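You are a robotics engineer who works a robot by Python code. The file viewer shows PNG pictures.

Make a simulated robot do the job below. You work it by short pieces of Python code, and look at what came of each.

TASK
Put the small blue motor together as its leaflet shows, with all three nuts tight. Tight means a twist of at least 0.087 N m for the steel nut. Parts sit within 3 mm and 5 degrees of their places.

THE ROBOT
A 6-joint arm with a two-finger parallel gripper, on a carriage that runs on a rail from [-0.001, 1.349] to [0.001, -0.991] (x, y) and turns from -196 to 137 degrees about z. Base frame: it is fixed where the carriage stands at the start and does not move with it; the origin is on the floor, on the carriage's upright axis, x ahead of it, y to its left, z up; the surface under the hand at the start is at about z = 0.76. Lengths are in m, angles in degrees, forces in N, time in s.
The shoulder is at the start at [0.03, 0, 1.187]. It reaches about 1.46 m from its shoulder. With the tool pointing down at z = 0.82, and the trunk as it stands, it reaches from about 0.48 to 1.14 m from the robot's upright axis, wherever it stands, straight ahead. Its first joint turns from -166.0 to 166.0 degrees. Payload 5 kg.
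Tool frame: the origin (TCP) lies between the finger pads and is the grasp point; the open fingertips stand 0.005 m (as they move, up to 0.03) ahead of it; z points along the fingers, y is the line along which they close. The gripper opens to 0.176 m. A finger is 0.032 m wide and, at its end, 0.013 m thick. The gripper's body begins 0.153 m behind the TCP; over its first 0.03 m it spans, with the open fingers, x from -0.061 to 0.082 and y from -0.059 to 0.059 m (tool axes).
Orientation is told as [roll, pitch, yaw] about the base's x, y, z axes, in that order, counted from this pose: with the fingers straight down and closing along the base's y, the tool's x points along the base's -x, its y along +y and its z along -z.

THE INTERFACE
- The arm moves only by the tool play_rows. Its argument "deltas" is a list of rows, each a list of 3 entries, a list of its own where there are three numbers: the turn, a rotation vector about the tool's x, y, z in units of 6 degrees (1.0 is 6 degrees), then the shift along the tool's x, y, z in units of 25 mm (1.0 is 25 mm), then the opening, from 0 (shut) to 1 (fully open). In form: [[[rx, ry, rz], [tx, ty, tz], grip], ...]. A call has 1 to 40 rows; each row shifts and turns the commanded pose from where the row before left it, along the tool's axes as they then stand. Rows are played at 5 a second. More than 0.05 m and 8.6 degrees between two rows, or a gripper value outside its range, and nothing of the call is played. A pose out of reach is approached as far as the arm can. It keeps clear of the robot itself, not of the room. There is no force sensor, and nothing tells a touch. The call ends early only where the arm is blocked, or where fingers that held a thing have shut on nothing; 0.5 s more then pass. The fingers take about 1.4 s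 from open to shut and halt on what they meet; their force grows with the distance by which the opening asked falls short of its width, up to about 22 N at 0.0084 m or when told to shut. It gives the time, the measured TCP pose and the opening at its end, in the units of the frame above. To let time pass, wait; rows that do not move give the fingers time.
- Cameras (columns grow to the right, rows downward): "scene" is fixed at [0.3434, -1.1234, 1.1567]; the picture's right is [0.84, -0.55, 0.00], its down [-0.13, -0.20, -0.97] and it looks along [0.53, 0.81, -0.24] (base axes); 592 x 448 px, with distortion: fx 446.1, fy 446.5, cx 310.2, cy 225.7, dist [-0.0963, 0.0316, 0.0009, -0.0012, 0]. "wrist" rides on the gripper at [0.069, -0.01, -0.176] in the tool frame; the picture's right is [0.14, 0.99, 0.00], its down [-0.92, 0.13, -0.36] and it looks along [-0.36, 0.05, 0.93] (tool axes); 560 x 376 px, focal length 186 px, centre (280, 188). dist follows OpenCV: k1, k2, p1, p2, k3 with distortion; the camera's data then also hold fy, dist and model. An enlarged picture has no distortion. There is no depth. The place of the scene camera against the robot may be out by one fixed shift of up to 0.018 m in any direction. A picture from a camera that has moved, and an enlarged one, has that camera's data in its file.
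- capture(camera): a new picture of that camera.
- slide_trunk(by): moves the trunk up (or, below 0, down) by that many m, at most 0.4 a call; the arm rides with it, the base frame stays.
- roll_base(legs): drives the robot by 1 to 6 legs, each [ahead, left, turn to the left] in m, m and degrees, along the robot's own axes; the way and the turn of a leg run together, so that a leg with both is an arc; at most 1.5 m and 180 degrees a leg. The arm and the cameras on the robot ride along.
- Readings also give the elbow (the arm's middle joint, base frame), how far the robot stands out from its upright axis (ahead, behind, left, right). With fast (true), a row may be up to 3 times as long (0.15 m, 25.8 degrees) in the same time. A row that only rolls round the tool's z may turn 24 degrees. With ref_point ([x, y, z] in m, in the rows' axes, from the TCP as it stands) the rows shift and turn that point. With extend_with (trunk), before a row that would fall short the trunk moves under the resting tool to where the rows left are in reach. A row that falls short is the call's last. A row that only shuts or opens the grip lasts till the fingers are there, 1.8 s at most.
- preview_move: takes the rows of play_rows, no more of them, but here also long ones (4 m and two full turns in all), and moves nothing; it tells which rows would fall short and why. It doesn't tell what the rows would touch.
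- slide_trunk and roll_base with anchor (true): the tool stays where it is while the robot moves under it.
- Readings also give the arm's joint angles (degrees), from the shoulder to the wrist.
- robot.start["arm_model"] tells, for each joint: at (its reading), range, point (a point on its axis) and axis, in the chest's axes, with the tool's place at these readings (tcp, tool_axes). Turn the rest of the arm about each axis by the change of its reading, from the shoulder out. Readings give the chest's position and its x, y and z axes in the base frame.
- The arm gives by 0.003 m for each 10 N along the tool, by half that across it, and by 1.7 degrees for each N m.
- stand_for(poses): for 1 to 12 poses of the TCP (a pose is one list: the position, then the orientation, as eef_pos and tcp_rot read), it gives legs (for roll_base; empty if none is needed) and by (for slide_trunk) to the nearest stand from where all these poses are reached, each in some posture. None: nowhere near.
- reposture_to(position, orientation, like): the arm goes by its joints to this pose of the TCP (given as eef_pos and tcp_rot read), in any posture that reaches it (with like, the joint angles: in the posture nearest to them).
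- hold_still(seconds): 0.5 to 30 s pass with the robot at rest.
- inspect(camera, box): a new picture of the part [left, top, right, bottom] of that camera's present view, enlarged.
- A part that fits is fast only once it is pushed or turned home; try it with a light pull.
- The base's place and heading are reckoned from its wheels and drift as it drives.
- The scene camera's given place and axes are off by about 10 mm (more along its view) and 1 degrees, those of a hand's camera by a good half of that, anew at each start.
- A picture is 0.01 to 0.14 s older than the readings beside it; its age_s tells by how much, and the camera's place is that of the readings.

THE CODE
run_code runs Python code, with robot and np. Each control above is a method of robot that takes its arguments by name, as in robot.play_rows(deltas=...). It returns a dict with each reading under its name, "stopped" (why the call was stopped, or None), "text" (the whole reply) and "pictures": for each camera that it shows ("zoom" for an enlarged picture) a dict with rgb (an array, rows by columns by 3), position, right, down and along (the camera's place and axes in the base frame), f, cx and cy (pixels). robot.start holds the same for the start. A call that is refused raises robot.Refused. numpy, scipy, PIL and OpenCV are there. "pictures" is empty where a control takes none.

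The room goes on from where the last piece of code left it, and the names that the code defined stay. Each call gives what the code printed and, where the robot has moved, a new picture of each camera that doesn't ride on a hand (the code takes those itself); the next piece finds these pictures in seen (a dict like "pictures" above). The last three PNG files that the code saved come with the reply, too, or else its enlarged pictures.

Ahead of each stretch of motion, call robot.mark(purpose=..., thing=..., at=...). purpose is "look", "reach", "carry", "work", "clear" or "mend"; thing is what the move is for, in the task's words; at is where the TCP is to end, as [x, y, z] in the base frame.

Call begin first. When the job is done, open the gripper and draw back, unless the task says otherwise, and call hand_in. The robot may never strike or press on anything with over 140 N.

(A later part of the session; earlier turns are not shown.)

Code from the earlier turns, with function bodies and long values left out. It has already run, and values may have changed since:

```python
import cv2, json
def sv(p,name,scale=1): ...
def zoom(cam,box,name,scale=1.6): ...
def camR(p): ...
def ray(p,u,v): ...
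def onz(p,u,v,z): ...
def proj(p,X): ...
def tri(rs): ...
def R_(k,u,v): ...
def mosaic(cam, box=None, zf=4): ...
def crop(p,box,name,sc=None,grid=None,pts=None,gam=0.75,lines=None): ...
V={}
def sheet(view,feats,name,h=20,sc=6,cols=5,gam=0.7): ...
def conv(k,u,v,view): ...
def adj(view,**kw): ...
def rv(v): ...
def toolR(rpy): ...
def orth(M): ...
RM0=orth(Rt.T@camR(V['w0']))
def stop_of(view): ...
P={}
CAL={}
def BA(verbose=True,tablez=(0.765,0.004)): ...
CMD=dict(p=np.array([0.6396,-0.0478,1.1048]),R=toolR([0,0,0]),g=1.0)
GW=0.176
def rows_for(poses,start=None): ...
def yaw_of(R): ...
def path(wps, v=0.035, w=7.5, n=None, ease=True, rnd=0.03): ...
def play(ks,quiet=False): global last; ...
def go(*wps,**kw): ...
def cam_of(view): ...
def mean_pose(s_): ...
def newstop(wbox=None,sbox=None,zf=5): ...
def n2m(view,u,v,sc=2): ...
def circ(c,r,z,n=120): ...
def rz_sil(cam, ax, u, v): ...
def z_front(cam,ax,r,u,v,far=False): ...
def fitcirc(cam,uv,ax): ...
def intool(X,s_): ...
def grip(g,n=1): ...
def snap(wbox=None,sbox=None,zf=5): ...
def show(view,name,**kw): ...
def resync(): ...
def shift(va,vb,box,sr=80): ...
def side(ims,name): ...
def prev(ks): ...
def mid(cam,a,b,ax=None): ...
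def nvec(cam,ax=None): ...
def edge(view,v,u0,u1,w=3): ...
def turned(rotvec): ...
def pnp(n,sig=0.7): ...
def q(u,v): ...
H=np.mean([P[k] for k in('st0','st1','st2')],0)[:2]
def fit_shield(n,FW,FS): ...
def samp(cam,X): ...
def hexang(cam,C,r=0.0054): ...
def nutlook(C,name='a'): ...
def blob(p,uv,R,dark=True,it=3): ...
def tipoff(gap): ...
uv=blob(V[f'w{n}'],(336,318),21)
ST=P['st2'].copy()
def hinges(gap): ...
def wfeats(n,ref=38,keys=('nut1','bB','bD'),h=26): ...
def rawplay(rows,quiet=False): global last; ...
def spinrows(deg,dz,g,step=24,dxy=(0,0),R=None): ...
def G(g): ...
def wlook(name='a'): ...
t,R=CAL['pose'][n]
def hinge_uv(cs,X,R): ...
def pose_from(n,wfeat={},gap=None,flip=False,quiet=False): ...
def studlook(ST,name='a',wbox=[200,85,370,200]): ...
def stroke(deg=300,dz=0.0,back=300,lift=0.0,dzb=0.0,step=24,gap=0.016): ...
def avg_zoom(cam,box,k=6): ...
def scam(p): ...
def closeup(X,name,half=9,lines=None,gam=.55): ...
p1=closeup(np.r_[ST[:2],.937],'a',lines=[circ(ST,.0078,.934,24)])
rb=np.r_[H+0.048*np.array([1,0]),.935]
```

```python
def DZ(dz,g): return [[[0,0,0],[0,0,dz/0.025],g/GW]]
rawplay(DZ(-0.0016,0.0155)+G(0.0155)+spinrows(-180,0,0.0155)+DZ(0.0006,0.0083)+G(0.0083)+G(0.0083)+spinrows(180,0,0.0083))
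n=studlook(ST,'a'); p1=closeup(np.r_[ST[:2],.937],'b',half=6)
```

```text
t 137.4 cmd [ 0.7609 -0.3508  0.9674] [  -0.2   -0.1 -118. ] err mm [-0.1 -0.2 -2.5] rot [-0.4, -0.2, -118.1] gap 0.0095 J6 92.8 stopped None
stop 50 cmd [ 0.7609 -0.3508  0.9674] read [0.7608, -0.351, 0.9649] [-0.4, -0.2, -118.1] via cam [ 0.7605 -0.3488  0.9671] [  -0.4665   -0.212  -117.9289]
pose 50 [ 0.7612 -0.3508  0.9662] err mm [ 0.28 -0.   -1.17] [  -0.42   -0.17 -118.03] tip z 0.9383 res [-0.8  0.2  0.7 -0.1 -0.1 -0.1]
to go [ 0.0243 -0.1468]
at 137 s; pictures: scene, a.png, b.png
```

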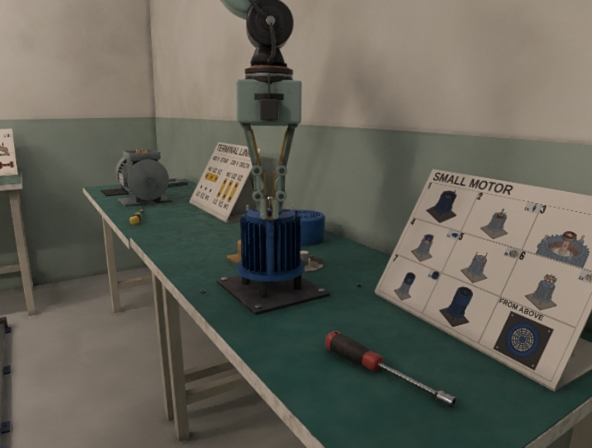

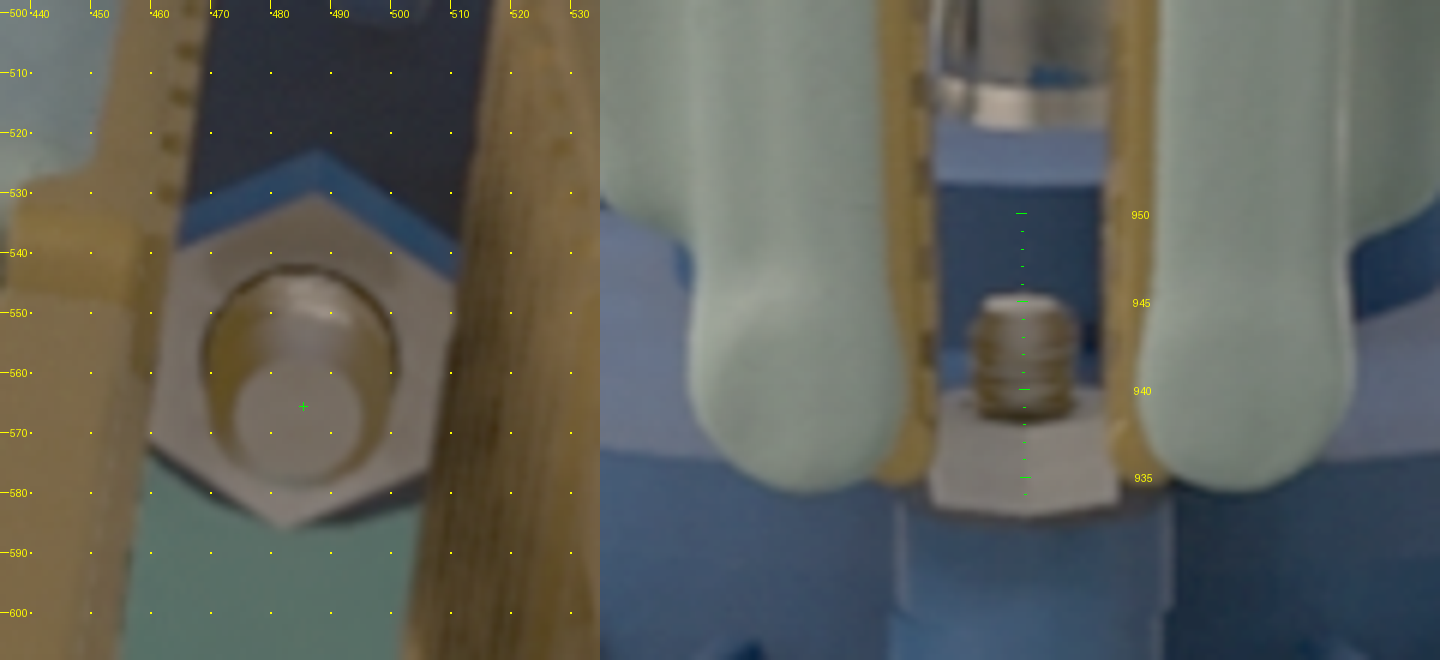

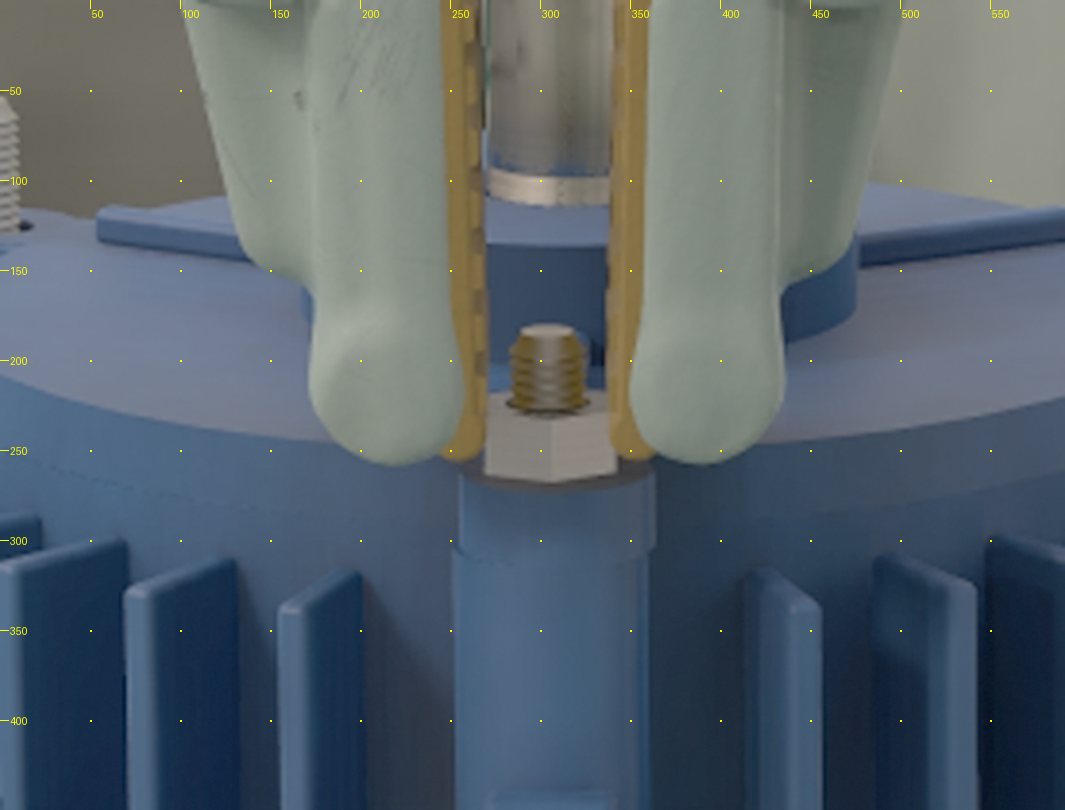

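```python
def orbit(C,deg,g=0,step=5,dz=0):
    # turn clockwise about the vertical through C (commanded coordinates)
    n=int(np.ceil(abs(deg)/step-1e-9)); ks=[]
    for i in range(1,n+1):
        a=-deg*i/n; Rz=rv([0,0,np.radians(a)]); c=np.r_[C[:2],0]
        ks.append(np.r_[c+Rz@(CMD['p']-c)+[0,0,-dz*i/n],CMD['rpy']+[0,0,a],g/GW])
    return ks
CC=CMD['p'].copy()   # commanded point that coincides with the stud
y=-115.3; R_=toolR([CMD['rpy'][0],CMD['rpy'][1],y]); off=0.010
tgt=np.r_[CC[:2]-off*R_[:2,0],0.9642]
grip(0.0155)
go((tgt,[CMD['rpy'][0],CMD['rpy'][1],y],0.0155),n=3)
grip(0,2)
def nutview(ST,name='a'):
    cs=dict(cam_of('s0')); u,v=proj(cs,ST); u=u/5+100; v=v/5
    flip=(CMD['R'][:,0]@(cs['position']-ST))<0
    n=snap([200,85,370,200],[int(u)-45,int(v)-48,int(u)+45,int(v)+20],zf=6); pose_from(n,flip=flip,quiet=True)
    pose_from(n,wfeats(n,keys=('bB','bD')),flip=flip)
    cs=cam_of(f's{n}'); cw=cam_of(f'w{n}'); u,v=proj(cs,ST); a,b=proj(cw,np.r_[ST[:2],.939])
    g=np.arange(-200,200)*0.00005; X=np.stack(np.meshgrid(ST[0]+g,ST[1]-g,[0.939]),-1)[:,:,0]; uv=proj(cw,X).astype(np.float32)-.5
    top=cv2.remap(cw['rgb'],uv[...,0],uv[...,1],cv2.INTER_CUBIC); TOP[n]=top
    side([crop(V[f'w{n}'],[a-55,b-50,a+45,b+50],None,grid=10,sc=5,gam=.6,pts=[proj(cw,ST)]),crop(dict(rgb=top),[0,0,400,400],None,sc=1.25,grid=50,gam=.6),crop(V[f's{n}'],[u-50,v-40,u+50,v+60],None,sc=5,gam=.6)],name)
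    print('stud in tool',intool(ST,n)*1000); return n
TOP={}
n=nutview(ST,'a')
play(orbit(CC,15))
n=nutview(ST,'b')
```

```text
t 138.0 cmd [ 0.7609 -0.3508  0.9674] [  -0.15   -0.1  -118.  ] err mm [-0.3 -0.1 -2.6] rot [-0.4, -0.1, -118.0] gap 0.0151 stopped None
t 139.1 cmd [ 0.7566 -0.3598  0.9642] [  -0.15   -0.1  -115.3 ] err mm [ 2.5  0.6 -3. ] rot [-0.1, -0.1, -115.3] gap 0.0151 stopped None
t 139.8 cmd [ 0.7566 -0.3598  0.9642] [  -0.15   -0.1  -115.3 ] err mm [ 1.2 -0.4 -2.5] rot [-0.2, -0.2, -115.3] gap 0.01 stopped None
stop 51 cmd [ 0.7566 -0.3598  0.9642] read [0.7578, -0.3602, 0.9617] [-0.2, -0.2, -115.3] via cam [ 0.7556 -0.358   0.964 ] [  -0.4184   -0.1975 -115.1124]
pose 51 [ 0.7565 -0.3606  0.9627] err mm [-0.15 -0.79 -1.49] [  -0.41   -0.22 -115.25] tip z 0.9348 res [-0.4  0.2  0.1 -0.1 -0.4 -0. ]
stud in tool [10.8785 -0.0016 17.6867]
t 140.9 cmd [ 0.7544 -0.3584  0.9642] [  -0.15   -0.1  -130.3 ] err mm [ 1.3 -0.  -2. ] rot [0.0, -0.3, -130.4] gap 0.01 stopped None
stop 52 cmd [ 0.7544 -0.3584  0.9642] read [0.7557, -0.3584, 0.9622] [0.0, -0.3, -130.4] via cam [ 0.7535 -0.356   0.9626] [  -0.0731   -0.1309 -130.2924]
pose 52 [ 0.7549 -0.3584  0.9625] err mm [ 0.47  0.02 -1.71] [  -0.17   -0.29 -130.32] tip z 0.9345 res [-0.4  0.2  0.2 -0.2 -0.3  0. ]
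stud in tool [ 9.8232 -0.2471 17.4616]
at 141 s; pictures: scene, a.png, b.png
```

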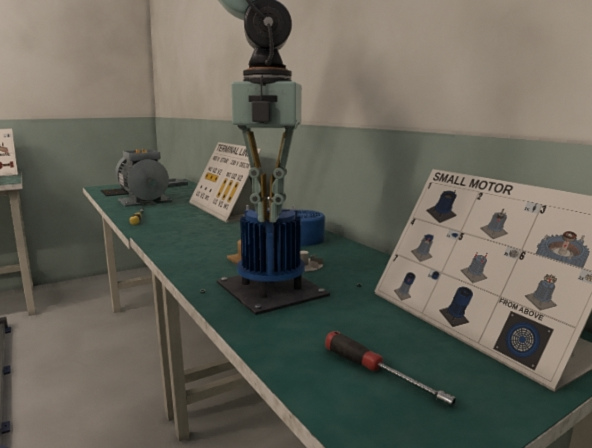

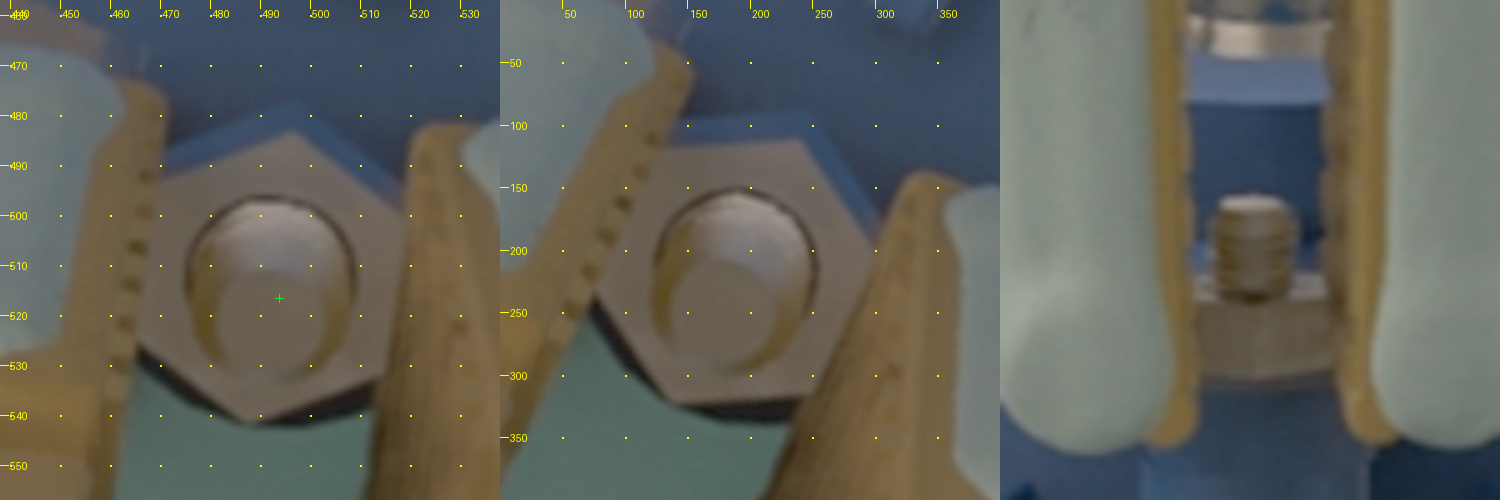

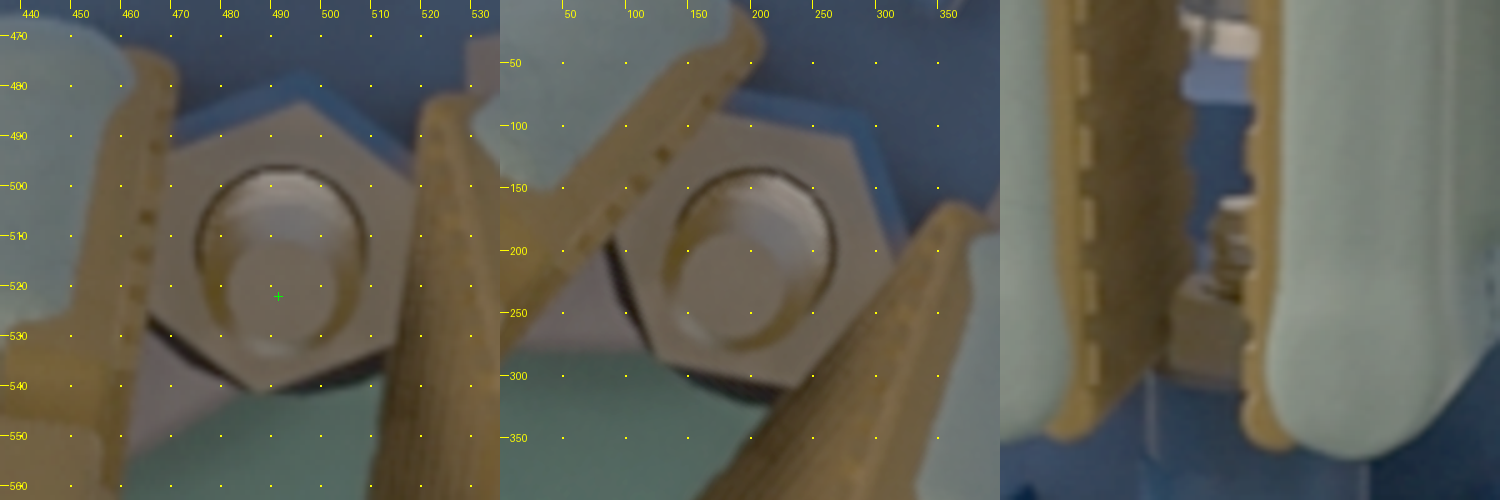

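```python
play(orbit(CC,30,step=6))
n=nutview(ST,'a')
```

```text
t 142.2 cmd [ 0.7515 -0.3541  0.9642] [  -0.15   -0.1  -160.3 ] err mm [-0.5 -0.1 -2.5] rot [-0.1, -0.5, -160.4] gap 0.01 stopped None
stop 53 cmd [ 0.7515 -0.3541  0.9642] read [0.751, -0.3542, 0.9617] [-0.1, -0.5, -160.4] via cam [ 0.7522 -0.3527  0.9641] [  -0.1821   -0.3683 -160.2039]
pose 53 [ 0.7518 -0.3546  0.9626] err mm [ 0.26 -0.47 -1.64] [  -0.22   -0.55 -160.31] tip z 0.9346 res [-0.3  0.2 -0.  -0.1 -0.2  0.2]
stud in tool [10.1458 -0.4436 17.4808]
at 142 s; pictures: scene, a.png
```

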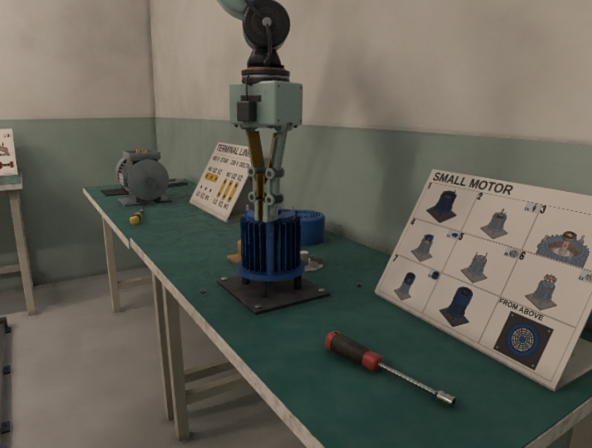

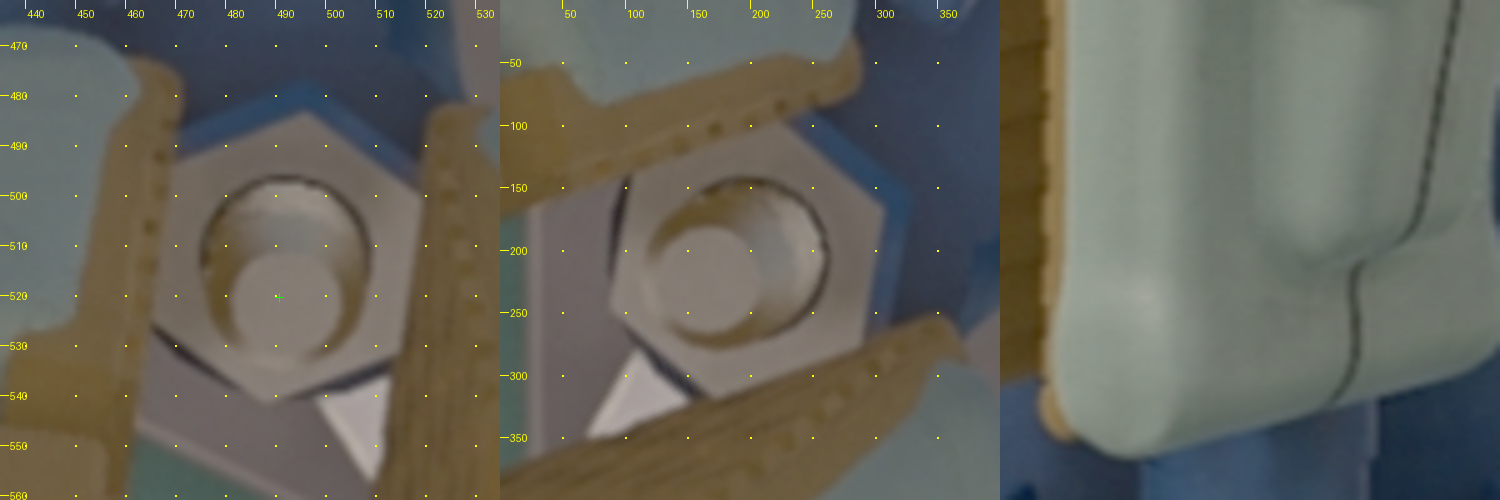

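```python
def hold_k(g,n=1,dz=0): return [np.r_[CMD['p']+[0,0,dz],CMD['rpy'],g/GW]]*n
def chain(*fs):
    # build one list of key poses from pieces that each start where the last ended
    save=dict(CMD); ks=[]
    for f in fs:
        k=f(); ks+=k; CMD.update(p=k[-1][:3].copy(),rpy=k[-1][3:6].copy(),R=toolR(k[-1][3:6]),g=k[-1][6])
    CMD.update(save); return ks
def short_stroke(back=60,fwd=60):
    play(chain(lambda:hold_k(0.0155),lambda:orbit(CC,-back,0.0155,8,dz=-0.0003),lambda:hold_k(0),lambda:orbit(CC,fwd,0,6,dz=0.0003)))
short_stroke(60,20)
n=nutview(ST,'a'); p1=closeup(np.r_[ST[:2],.937],'b',half=6)
```

```text
t 146.4 cmd [ 0.7559 -0.3594  0.9642] [  -0.15   -0.1  -120.3 ] err mm [ 0.   0.4 -0.9] rot [0.2, -0.1, -120.3] gap 0.01 stopped None
stop 54 cmd [ 0.7559 -0.3594  0.9642] read [0.7559, -0.359, 0.9633] [0.2, -0.1, -120.3] via cam [ 0.7547 -0.3572  0.9623] [   0.0035    0.0869 -120.0871]
pose 54 [ 0.7561 -0.3595  0.9628] err mm [ 0.26 -0.05 -1.36] [   0.     -0.08 -120.24] tip z 0.9349 res [-0.4  0.2  0.1 -0.2 -0.2 -0. ]
stud in tool [ 9.9774 -0.1815 17.8445]
at 146 s; pictures: scene, a.png, b.png
```

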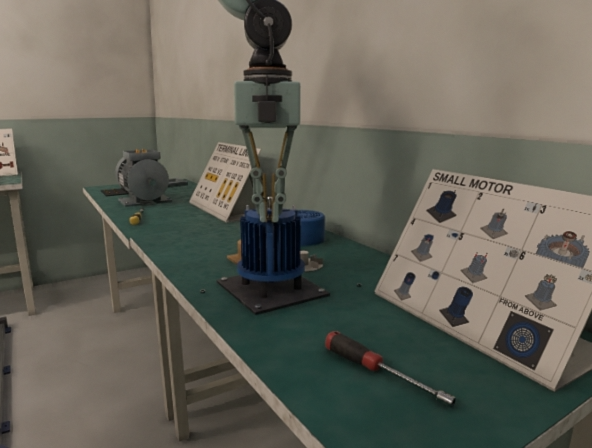

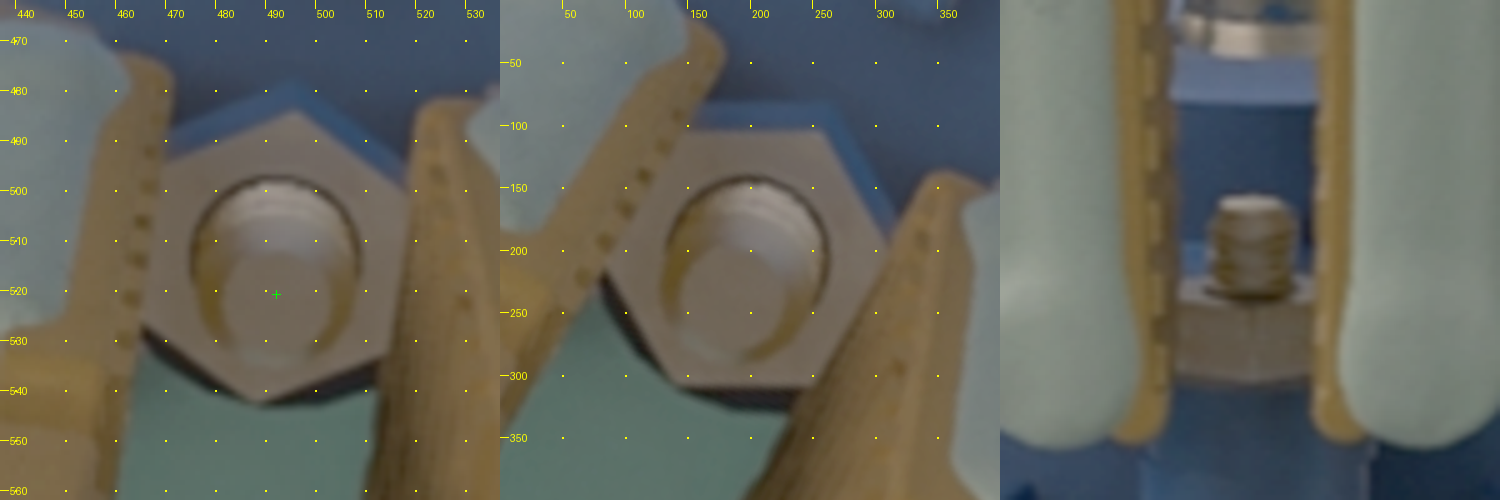

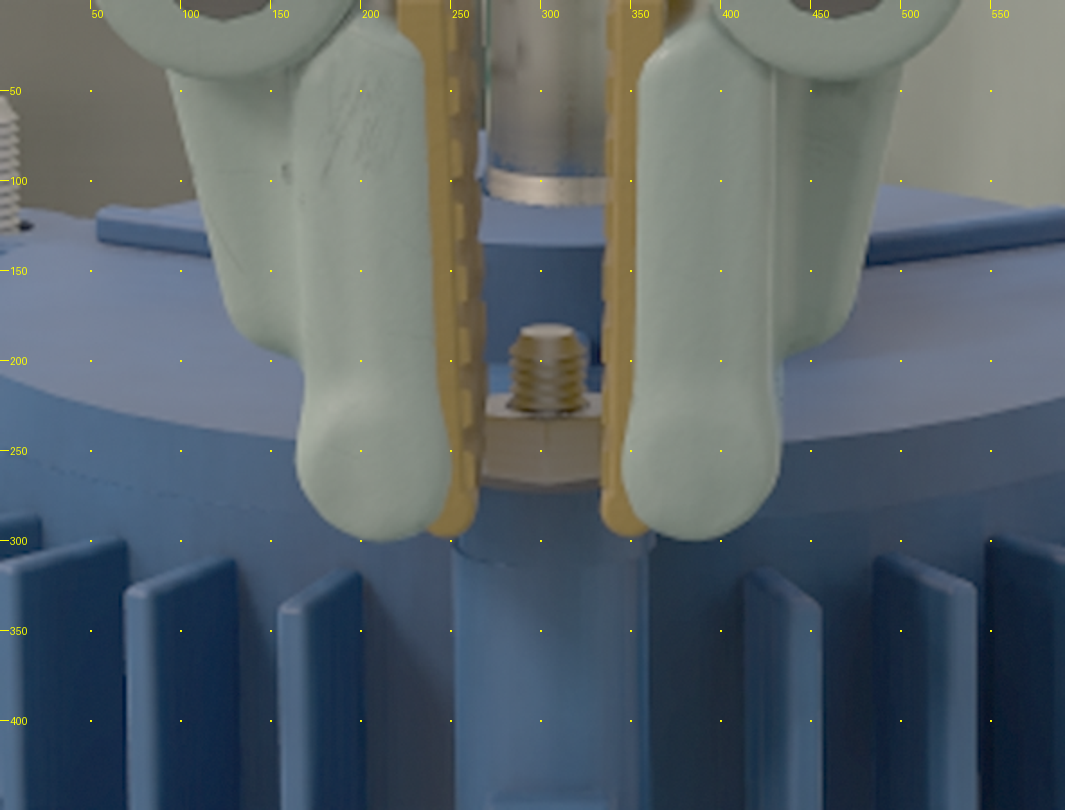

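```python
play(orbit(CC,40,step=6))
n=nutview(ST,'a')
if last['finger_gap']<0.0102:
    short_stroke(60,30); n=nutview(ST,'b')
```

```text
t 148.1 cmd [ 0.7515 -0.3541  0.9642] [  -0.15   -0.1  -160.3 ] err mm [ 1.2  0.3 -2.5] rot [-0.1, -0.3, -160.3] gap 0.01 stopped None
stop 55 cmd [ 0.7515 -0.3541  0.9642] read [0.7527, -0.3538, 0.9617] [-0.1, -0.3, -160.3] via cam [ 0.7523 -0.3516  0.9628] [  -0.386    -0.2504 -160.2446]
pose 55 [ 0.752  -0.3541  0.9623] err mm [ 0.5   0.04 -1.89] [  -0.19   -0.34 -160.25] tip z 0.9344 res [-0.4  0.3  0.3 -0.2 -0.1  0.1]
stud in tool [ 9.6887 -0.0453 17.2704]
t 152.5 cmd [ 0.7544 -0.3584  0.9642] [  -0.15   -0.1  -130.3 ] err mm [-0.3 -0.8 -2. ] rot [-0.6, -0.1, -130.1] gap 0.01 stopped None
stop 56 cmd [ 0.7544 -0.3584  0.9642] read [0.7541, -0.3592, 0.9622] [-0.6, -0.1, -130.1] via cam [ 0.7547 -0.3569  0.9641] [  -0.5139   -0.0448 -130.1335]
pose 56 [ 0.7541 -0.3598  0.9625] err mm [-0.37 -1.44 -1.68] [  -0.68   -0.18 -130.11] tip z 0.9346 res [-0.3  0.3  0.  -0.2 -0.4  0.1]
stud in tool [11.4421 -0.3464 17.5037]
at 152 s; pictures: scene, a.png, b.png
```

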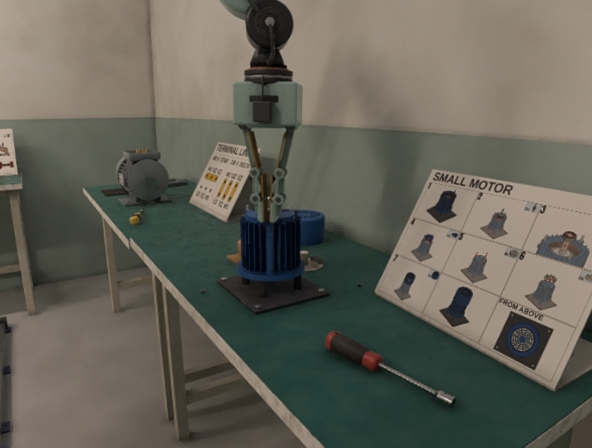

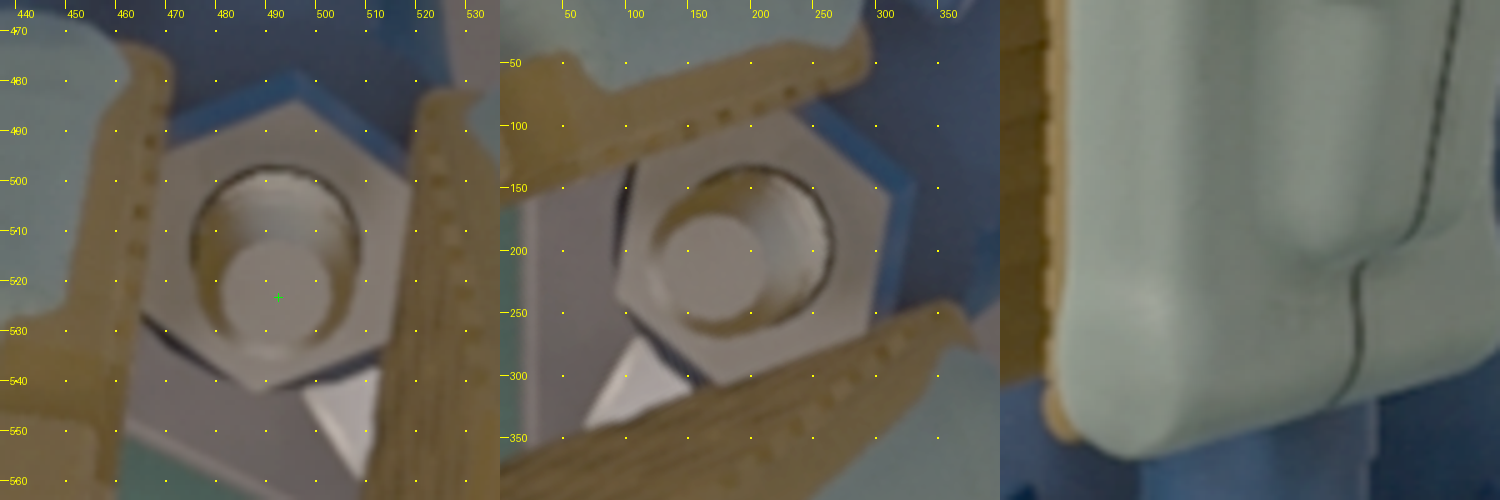

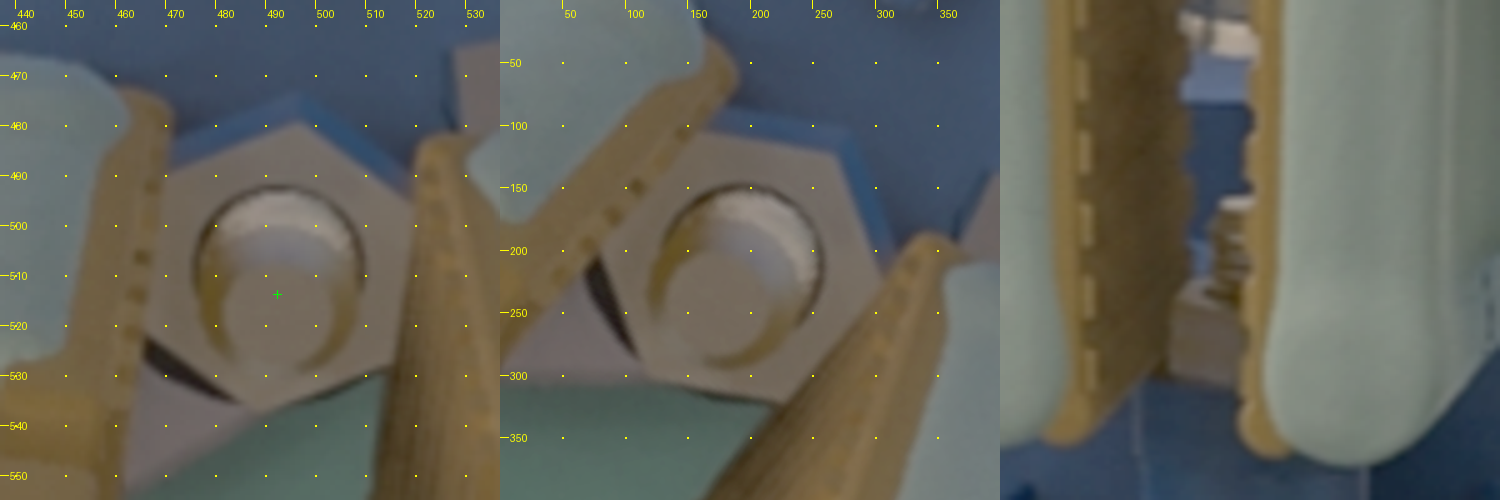

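```python
play(orbit(CC,30,step=6))
if last['finger_gap']<0.0102:
    short_stroke(60,20)
n=nutview(ST,'a'); p2=closeup(np.r_[ST[:2],.937],'b',half=6)
```

```text
t 153.8 cmd [ 0.7515 -0.3541  0.9642] [  -0.15   -0.1  -160.3 ] err mm [ 0.4  1.  -3. ] rot [0.2, -0.5, -160.3] gap 0.01 stopped None
t 158.0 cmd [ 0.7559 -0.3594  0.9642] [  -0.15   -0.1  -120.3 ] err mm [ 0.5  0.8 -2.7] rot [-0.3, -0.6, -119.8] gap 0.01 stopped None
stop 57 cmd [ 0.7559 -0.3594  0.9642] read [0.7564, -0.3586, 0.9615] [-0.3, -0.6, -119.8] via cam [ 0.7556 -0.357   0.9633] [  -0.4125   -0.4626 -119.5586]
pose 57 [ 0.7562 -0.3598  0.962 ] err mm [ 0.33 -0.41 -2.16] [  -0.38   -0.53 -119.82] tip z 0.9341 res [-0.4  0.3  0.2 -0.3 -0.2  0. ]
stud in tool [10.3838 -0.2421 16.9681]
at 158 s; pictures: scene, a.png, b.png
```

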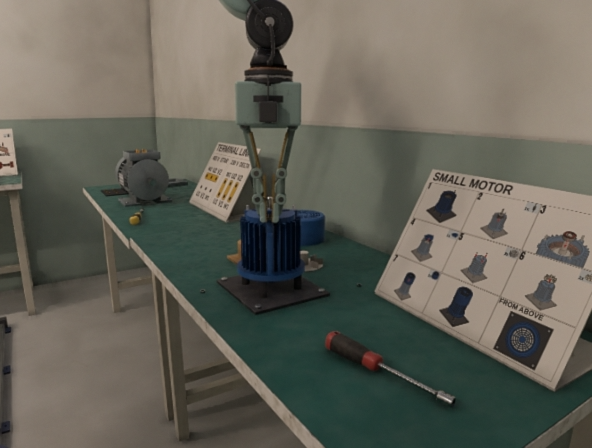

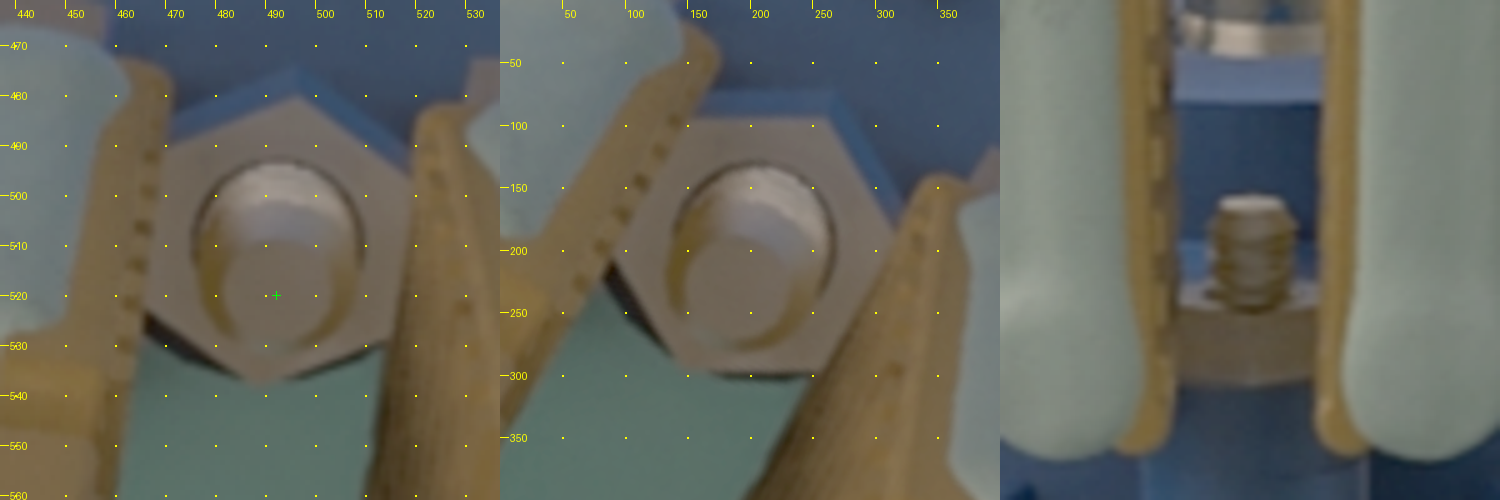

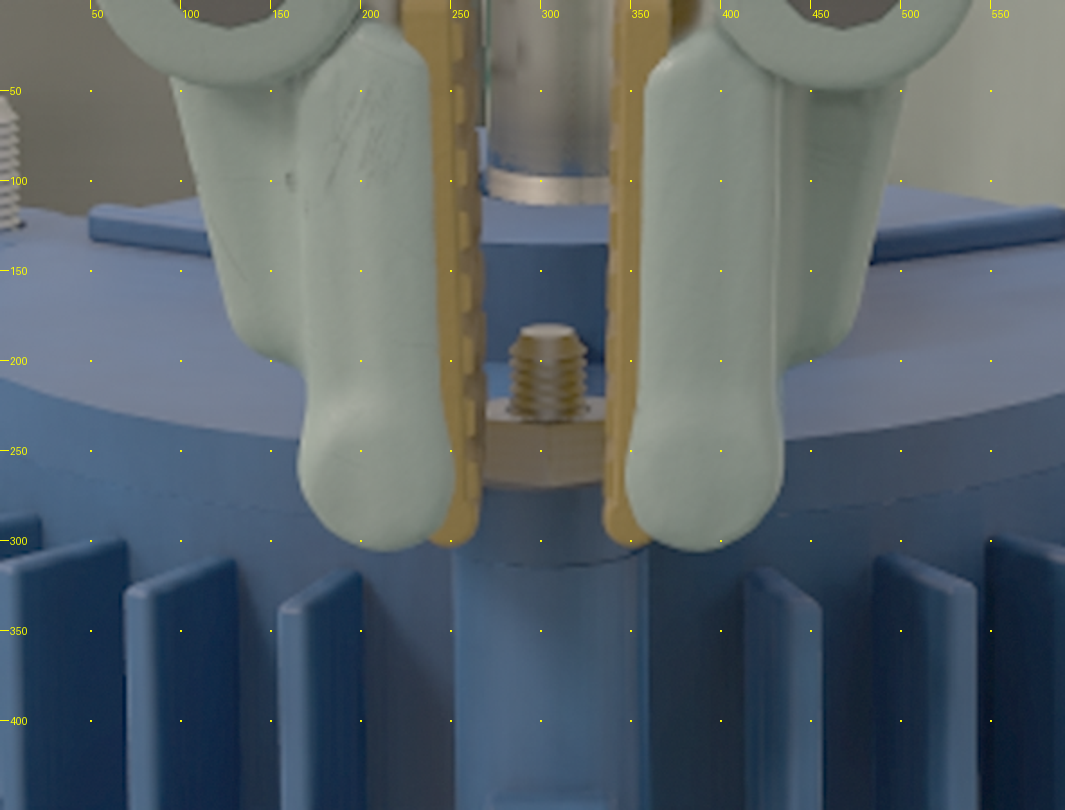

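```python
play(orbit(CC,20,step=5))
n=nutview(ST,'a')
if last['finger_gap']<0.0102:
    play(orbit(CC,20,step=5)); n=nutview(ST,'b')
```

```text
t 159.2 cmd [ 0.7532 -0.3572  0.9642] [  -0.15   -0.1  -140.3 ] err mm [-0.1  0.6 -3.3] rot [-0.1, -0.4, -139.6] gap 0.0105 stopped None
stop 58 cmd [ 0.7532 -0.3572  0.9642] read [0.7531, -0.3566, 0.9609] [-0.1, -0.4, -139.6] via cam [ 0.7533 -0.3555  0.9639] [  -0.1883   -0.3702 -139.5223]
pose 58 [ 0.7536 -0.3574  0.9619] err mm [ 0.37 -0.25 -2.26] [  -0.22   -0.43 -139.7 ] tip z 0.9339 res [ 0.   0.2 -0.3 -0.1 -0.2  0.1]
stud in tool [10.0617 -0.2216 16.882 ]
at 159 s; pictures: scene, a.png
```

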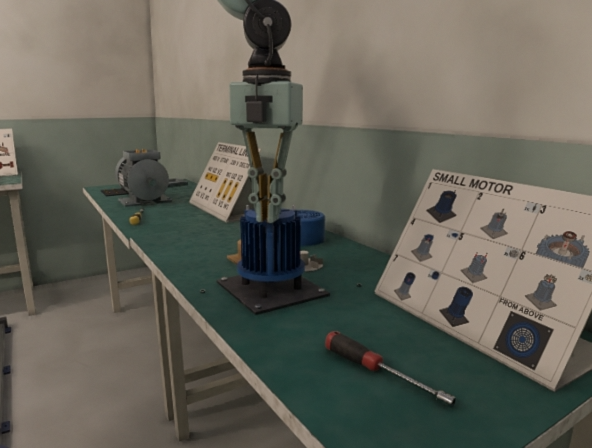

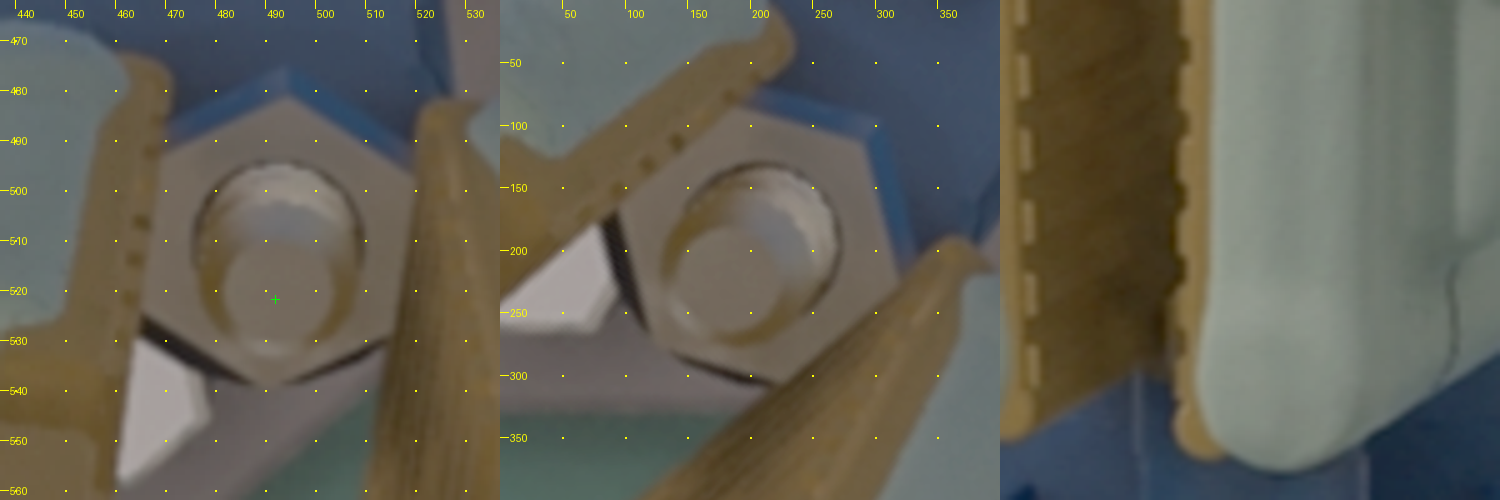

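```python
def yaw_between(va,vb):
    # rotation of the wrist picture's background between two stops, about the vertical
    ca=cam_of(va); cb=dict(ca); cb['rgb']=V[vb]['rgb']; g=np.arange(-400,400)*0.0004
    c0=onz(ca,ca['rgb'].shape[1]/2,200,0.7597)
    X=np.stack(np.meshgrid(c0[0]+g,c0[1]-g,[0.7597]),-1)[:,:,0]; uv=(proj(ca,X)-.5).astype(np.float32)
    return None
def camyaw():
    p=robot.capture(camera='wrist')['pictures']['wrist']; return yaw_of(orth(camR(p))@RM0.T)
y0=camyaw(); j0=last['joint angles']
grip(0.0165)
y1=camyaw(); print(y0,y1,j0,last['joint angles'])
n=nutview(ST,'a')
```

```text
t 159.7 cmd [ 0.7532 -0.3572  0.9642] [  -0.15   -0.1  -140.3 ] err mm [ 1.2 -0.4 -2.5] rot [-0.3, -0.2, -140.1] gap 0.0157 stopped None
[  -0.1883   -0.3702 -139.5223] [  -0.3602   -0.284  -139.9487] [26.2, 43.1, 0.0, 97.8, -0.4, 39.3, 113.8] [26.2, 43.2, 0.0, 97.6, -0.2, 39.7, 114.1]
stop 59 cmd [ 0.7532 -0.3572  0.9642] read [0.7544, -0.3576, 0.9617] [-0.3, -0.2, -140.1] via cam [ 0.7545 -0.3557  0.9642] [  -0.3602   -0.284  -139.9487]
pose 59 [ 0.7543 -0.3577  0.9624] err mm [ 1.06 -0.52 -1.83] [  -0.46   -0.32 -140.08] tip z 0.9339 res [-0.1  0.3 -0.3 -0.3 -0.4  0.1]
stud in tool [ 9.6756 -0.8606 17.3459]
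at 160 s; pictures: scene, a.png
```

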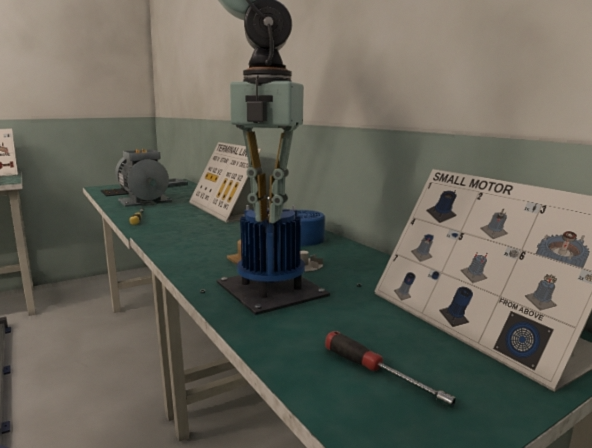

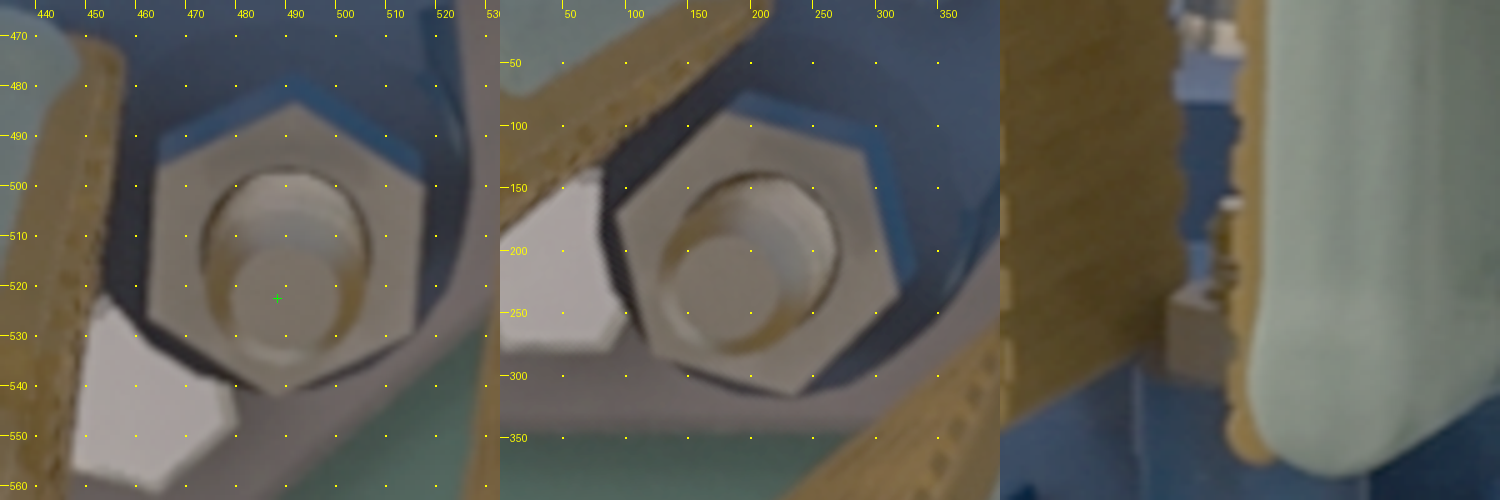

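```python
N=P['nut1'].copy(); p=CMD['p'].copy()
robot.mark(purpose='reach',thing='second nut',at=[N[0],N[1],0.79])
ks=chain(lambda:path([([p[0],p[1],0.985],[0,0,-140],0.018)],n=2,ease=False),
         lambda:path([([p[0]-0.012,p[1],1.005],-125,0.019),([N[0]-0.005,N[1]-0.02,1.0],10,0.02),([N[0],N[1]-0.0008,0.88],70,0.02),([N[0],N[1]-0.0008,0.793],70,0.02)],rnd=0.03,v=0.03,w=16))
print(len(ks),prev(ks))
play(ks)
n=nutlook(N)
def nut_in_hand(n,N,guess=None):
    cw=cam_of(f'w{n}'); uv=blob(V[f'w{n}'],proj(cw,N) if guess is None else guess,21,it=8); return uv
uv=nut_in_hand(n,N); print(uv); t,R=pose_from(n,{'nut1':uv}); print(intool(N,n)*1000,(N-t)*1000)
```

```text
21 every row is in reach
Traceback (most recent call last):
  File "code77", line 7, in <module>
    play(ks)
    ~~~~^^^^
  File "code10", line 43, in play
    last=robot.play_rows(deltas=rows_for(poses))
Refused: row 4 steps farther than a row can; nothing moved
at 160 s; pictures: scene
```

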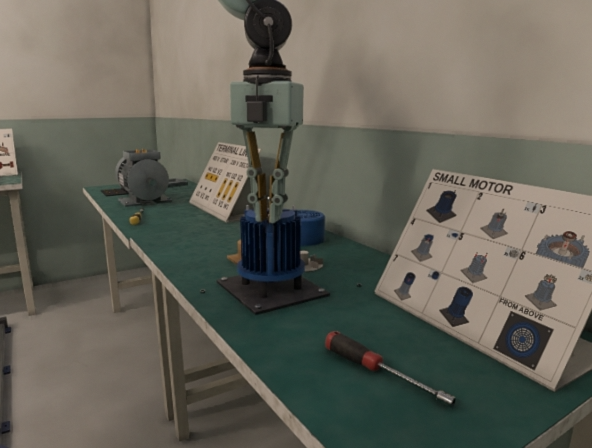

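```python
ks=chain(lambda:path([([p[0],p[1],0.982],[0,0,-140],0.018)],n=2,ease=False),
         lambda:path([([p[0]-0.012,p[1],1.005],-122,0.019),([N[0]-0.005,N[1]-0.015,1.0],-20,0.02),([N[0],N[1]-0.0008,0.83],70,0.02),([N[0],N[1]-0.0008,0.7935],70,0.02)],rnd=0.03,v=0.03,w=8.4))
play(ks)
n=nutlook(N)
def nut_in_hand(n,N,guess=None):
    cw=cam_of(f'w{n}'); uv=blob(V[f'w{n}'],proj(cw,N) if guess is None else guess,21,it=8); return uv
uv=nut_in_hand(n,N); print(uv); t,R=pose_from(n,{'nut1':uv}); print(intool(N,n)*1000,(N-t)*1000)
```

```text
t 166.4 cmd [ 0.6527 -0.2396  0.7935] [ 0.  0. 70.] err mm [ 1.9  0.7 -4.6] rot [0.0, 0.2, 70.2] gap 0.0196 stopped None
stop 60 cmd [ 0.6527 -0.2396  0.7935] read [0.6546, -0.2389, 0.7889] [0.0, 0.2, 70.2] via cam [ 0.6528 -0.241   0.791 ] [-0.0748  0.274  70.216 ]
[335.2986 324.2395]
pose 60 [ 0.6524 -0.2395  0.7892] err mm [-0.23  0.08 -4.34] [ 0.01  0.18 70.16] tip z 0.7604 res [-0.1  0.1  0.1 -0.2  0.  -0. ]
[-0.827   0.0184 24.5726] [  0.2328   0.715  -24.575 ]
at 166 s; pictures: scene, a.png
```

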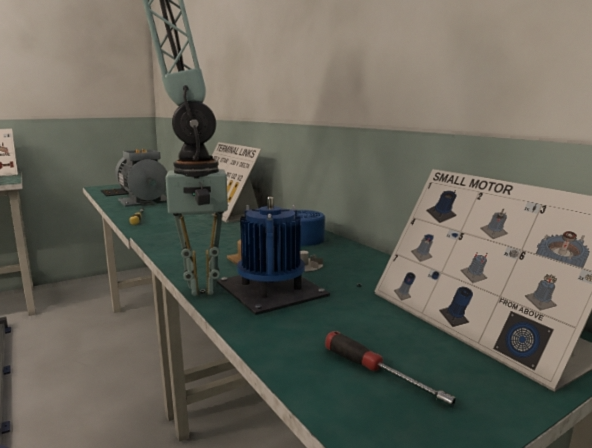

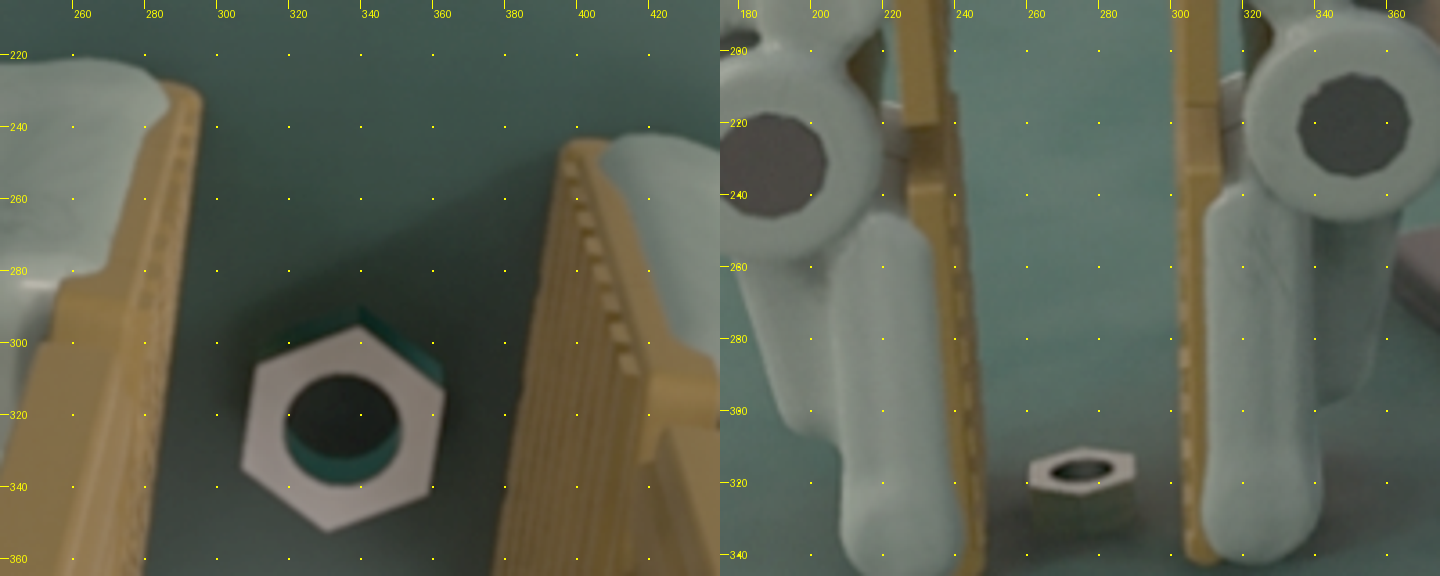

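```python
CMD['p']=CMD['p']+[0,0,-0.0027]
grip(0)
n=nutlook(N,'c'); pose_from(n)
uv=nut_in_hand(n,N,(335,324)); NT=intool(onz(cam_of(f'w{n}'),*uv,N[2]),n); print(uv,NT*1000)
ST=P['st1'].copy(); p=CMD['p'].copy(); y=128; o=(toolR([0,0,y])@NT)[:2]
robot.mark(purpose='carry',thing='second nut',at=[ST[0],ST[1],0.968])
go(([p[0],p[1],1.0],100,0),([ST[0]-o[0],ST[1]-o[1],1.0],y-3,0),([ST[0]-o[0],ST[1]-o[1],0.9795],y,0),rnd=0.04,v=0.03)
n=studlook(ST)
```

```text
t 167.1 cmd [ 0.6527 -0.2396  0.7908] [ 0.  0. 70.] err mm [ 1.9  0.7 -1.7] rot [0.0, 0.2, 70.2] gap 0.01 stopped None
stop 61 cmd [ 0.6527 -0.2396  0.7908] read [0.6546, -0.2389, 0.7891] [0.0, 0.2, 70.2] via cam [ 0.6528 -0.241   0.7911] [-0.1063  0.2693 70.2104]
pose 61 [ 0.6524 -0.2392  0.7898] err mm [-0.31  0.39 -1.04] [-0.01  0.18 70.16] tip z 0.7618 res [ 0.4  0.  -0.3 -0.1]
[334.3919 324.2272] [-1.0488 -0.1401 25.1707]
t 170.3 cmd [ 0.7613 -0.2511  0.9795] [  0.   0. 128.] err mm [ 1.3 -1.3 -1.5] rot [0.1, -0.1, 128.3] gap 0.01 stopped None
stop 62 cmd [ 0.7613 -0.2511  0.9795] read [0.7626, -0.2524, 0.978] [0.1, -0.1, 128.3] via cam [ 0.762  -0.2515  0.979 ] [  0.0699  -0.0145 128.3458]
pose 62 [ 0.7609 -0.2514  0.9781] err mm [-0.42 -0.35 -1.42] [  0.09  -0.07 128.24] tip z 0.9501 res [ 0.1  0.1 -0.1 -0.1]
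to go [0.4702 0.3521]
at 170 s; pictures: scene, c.png, a.png
```

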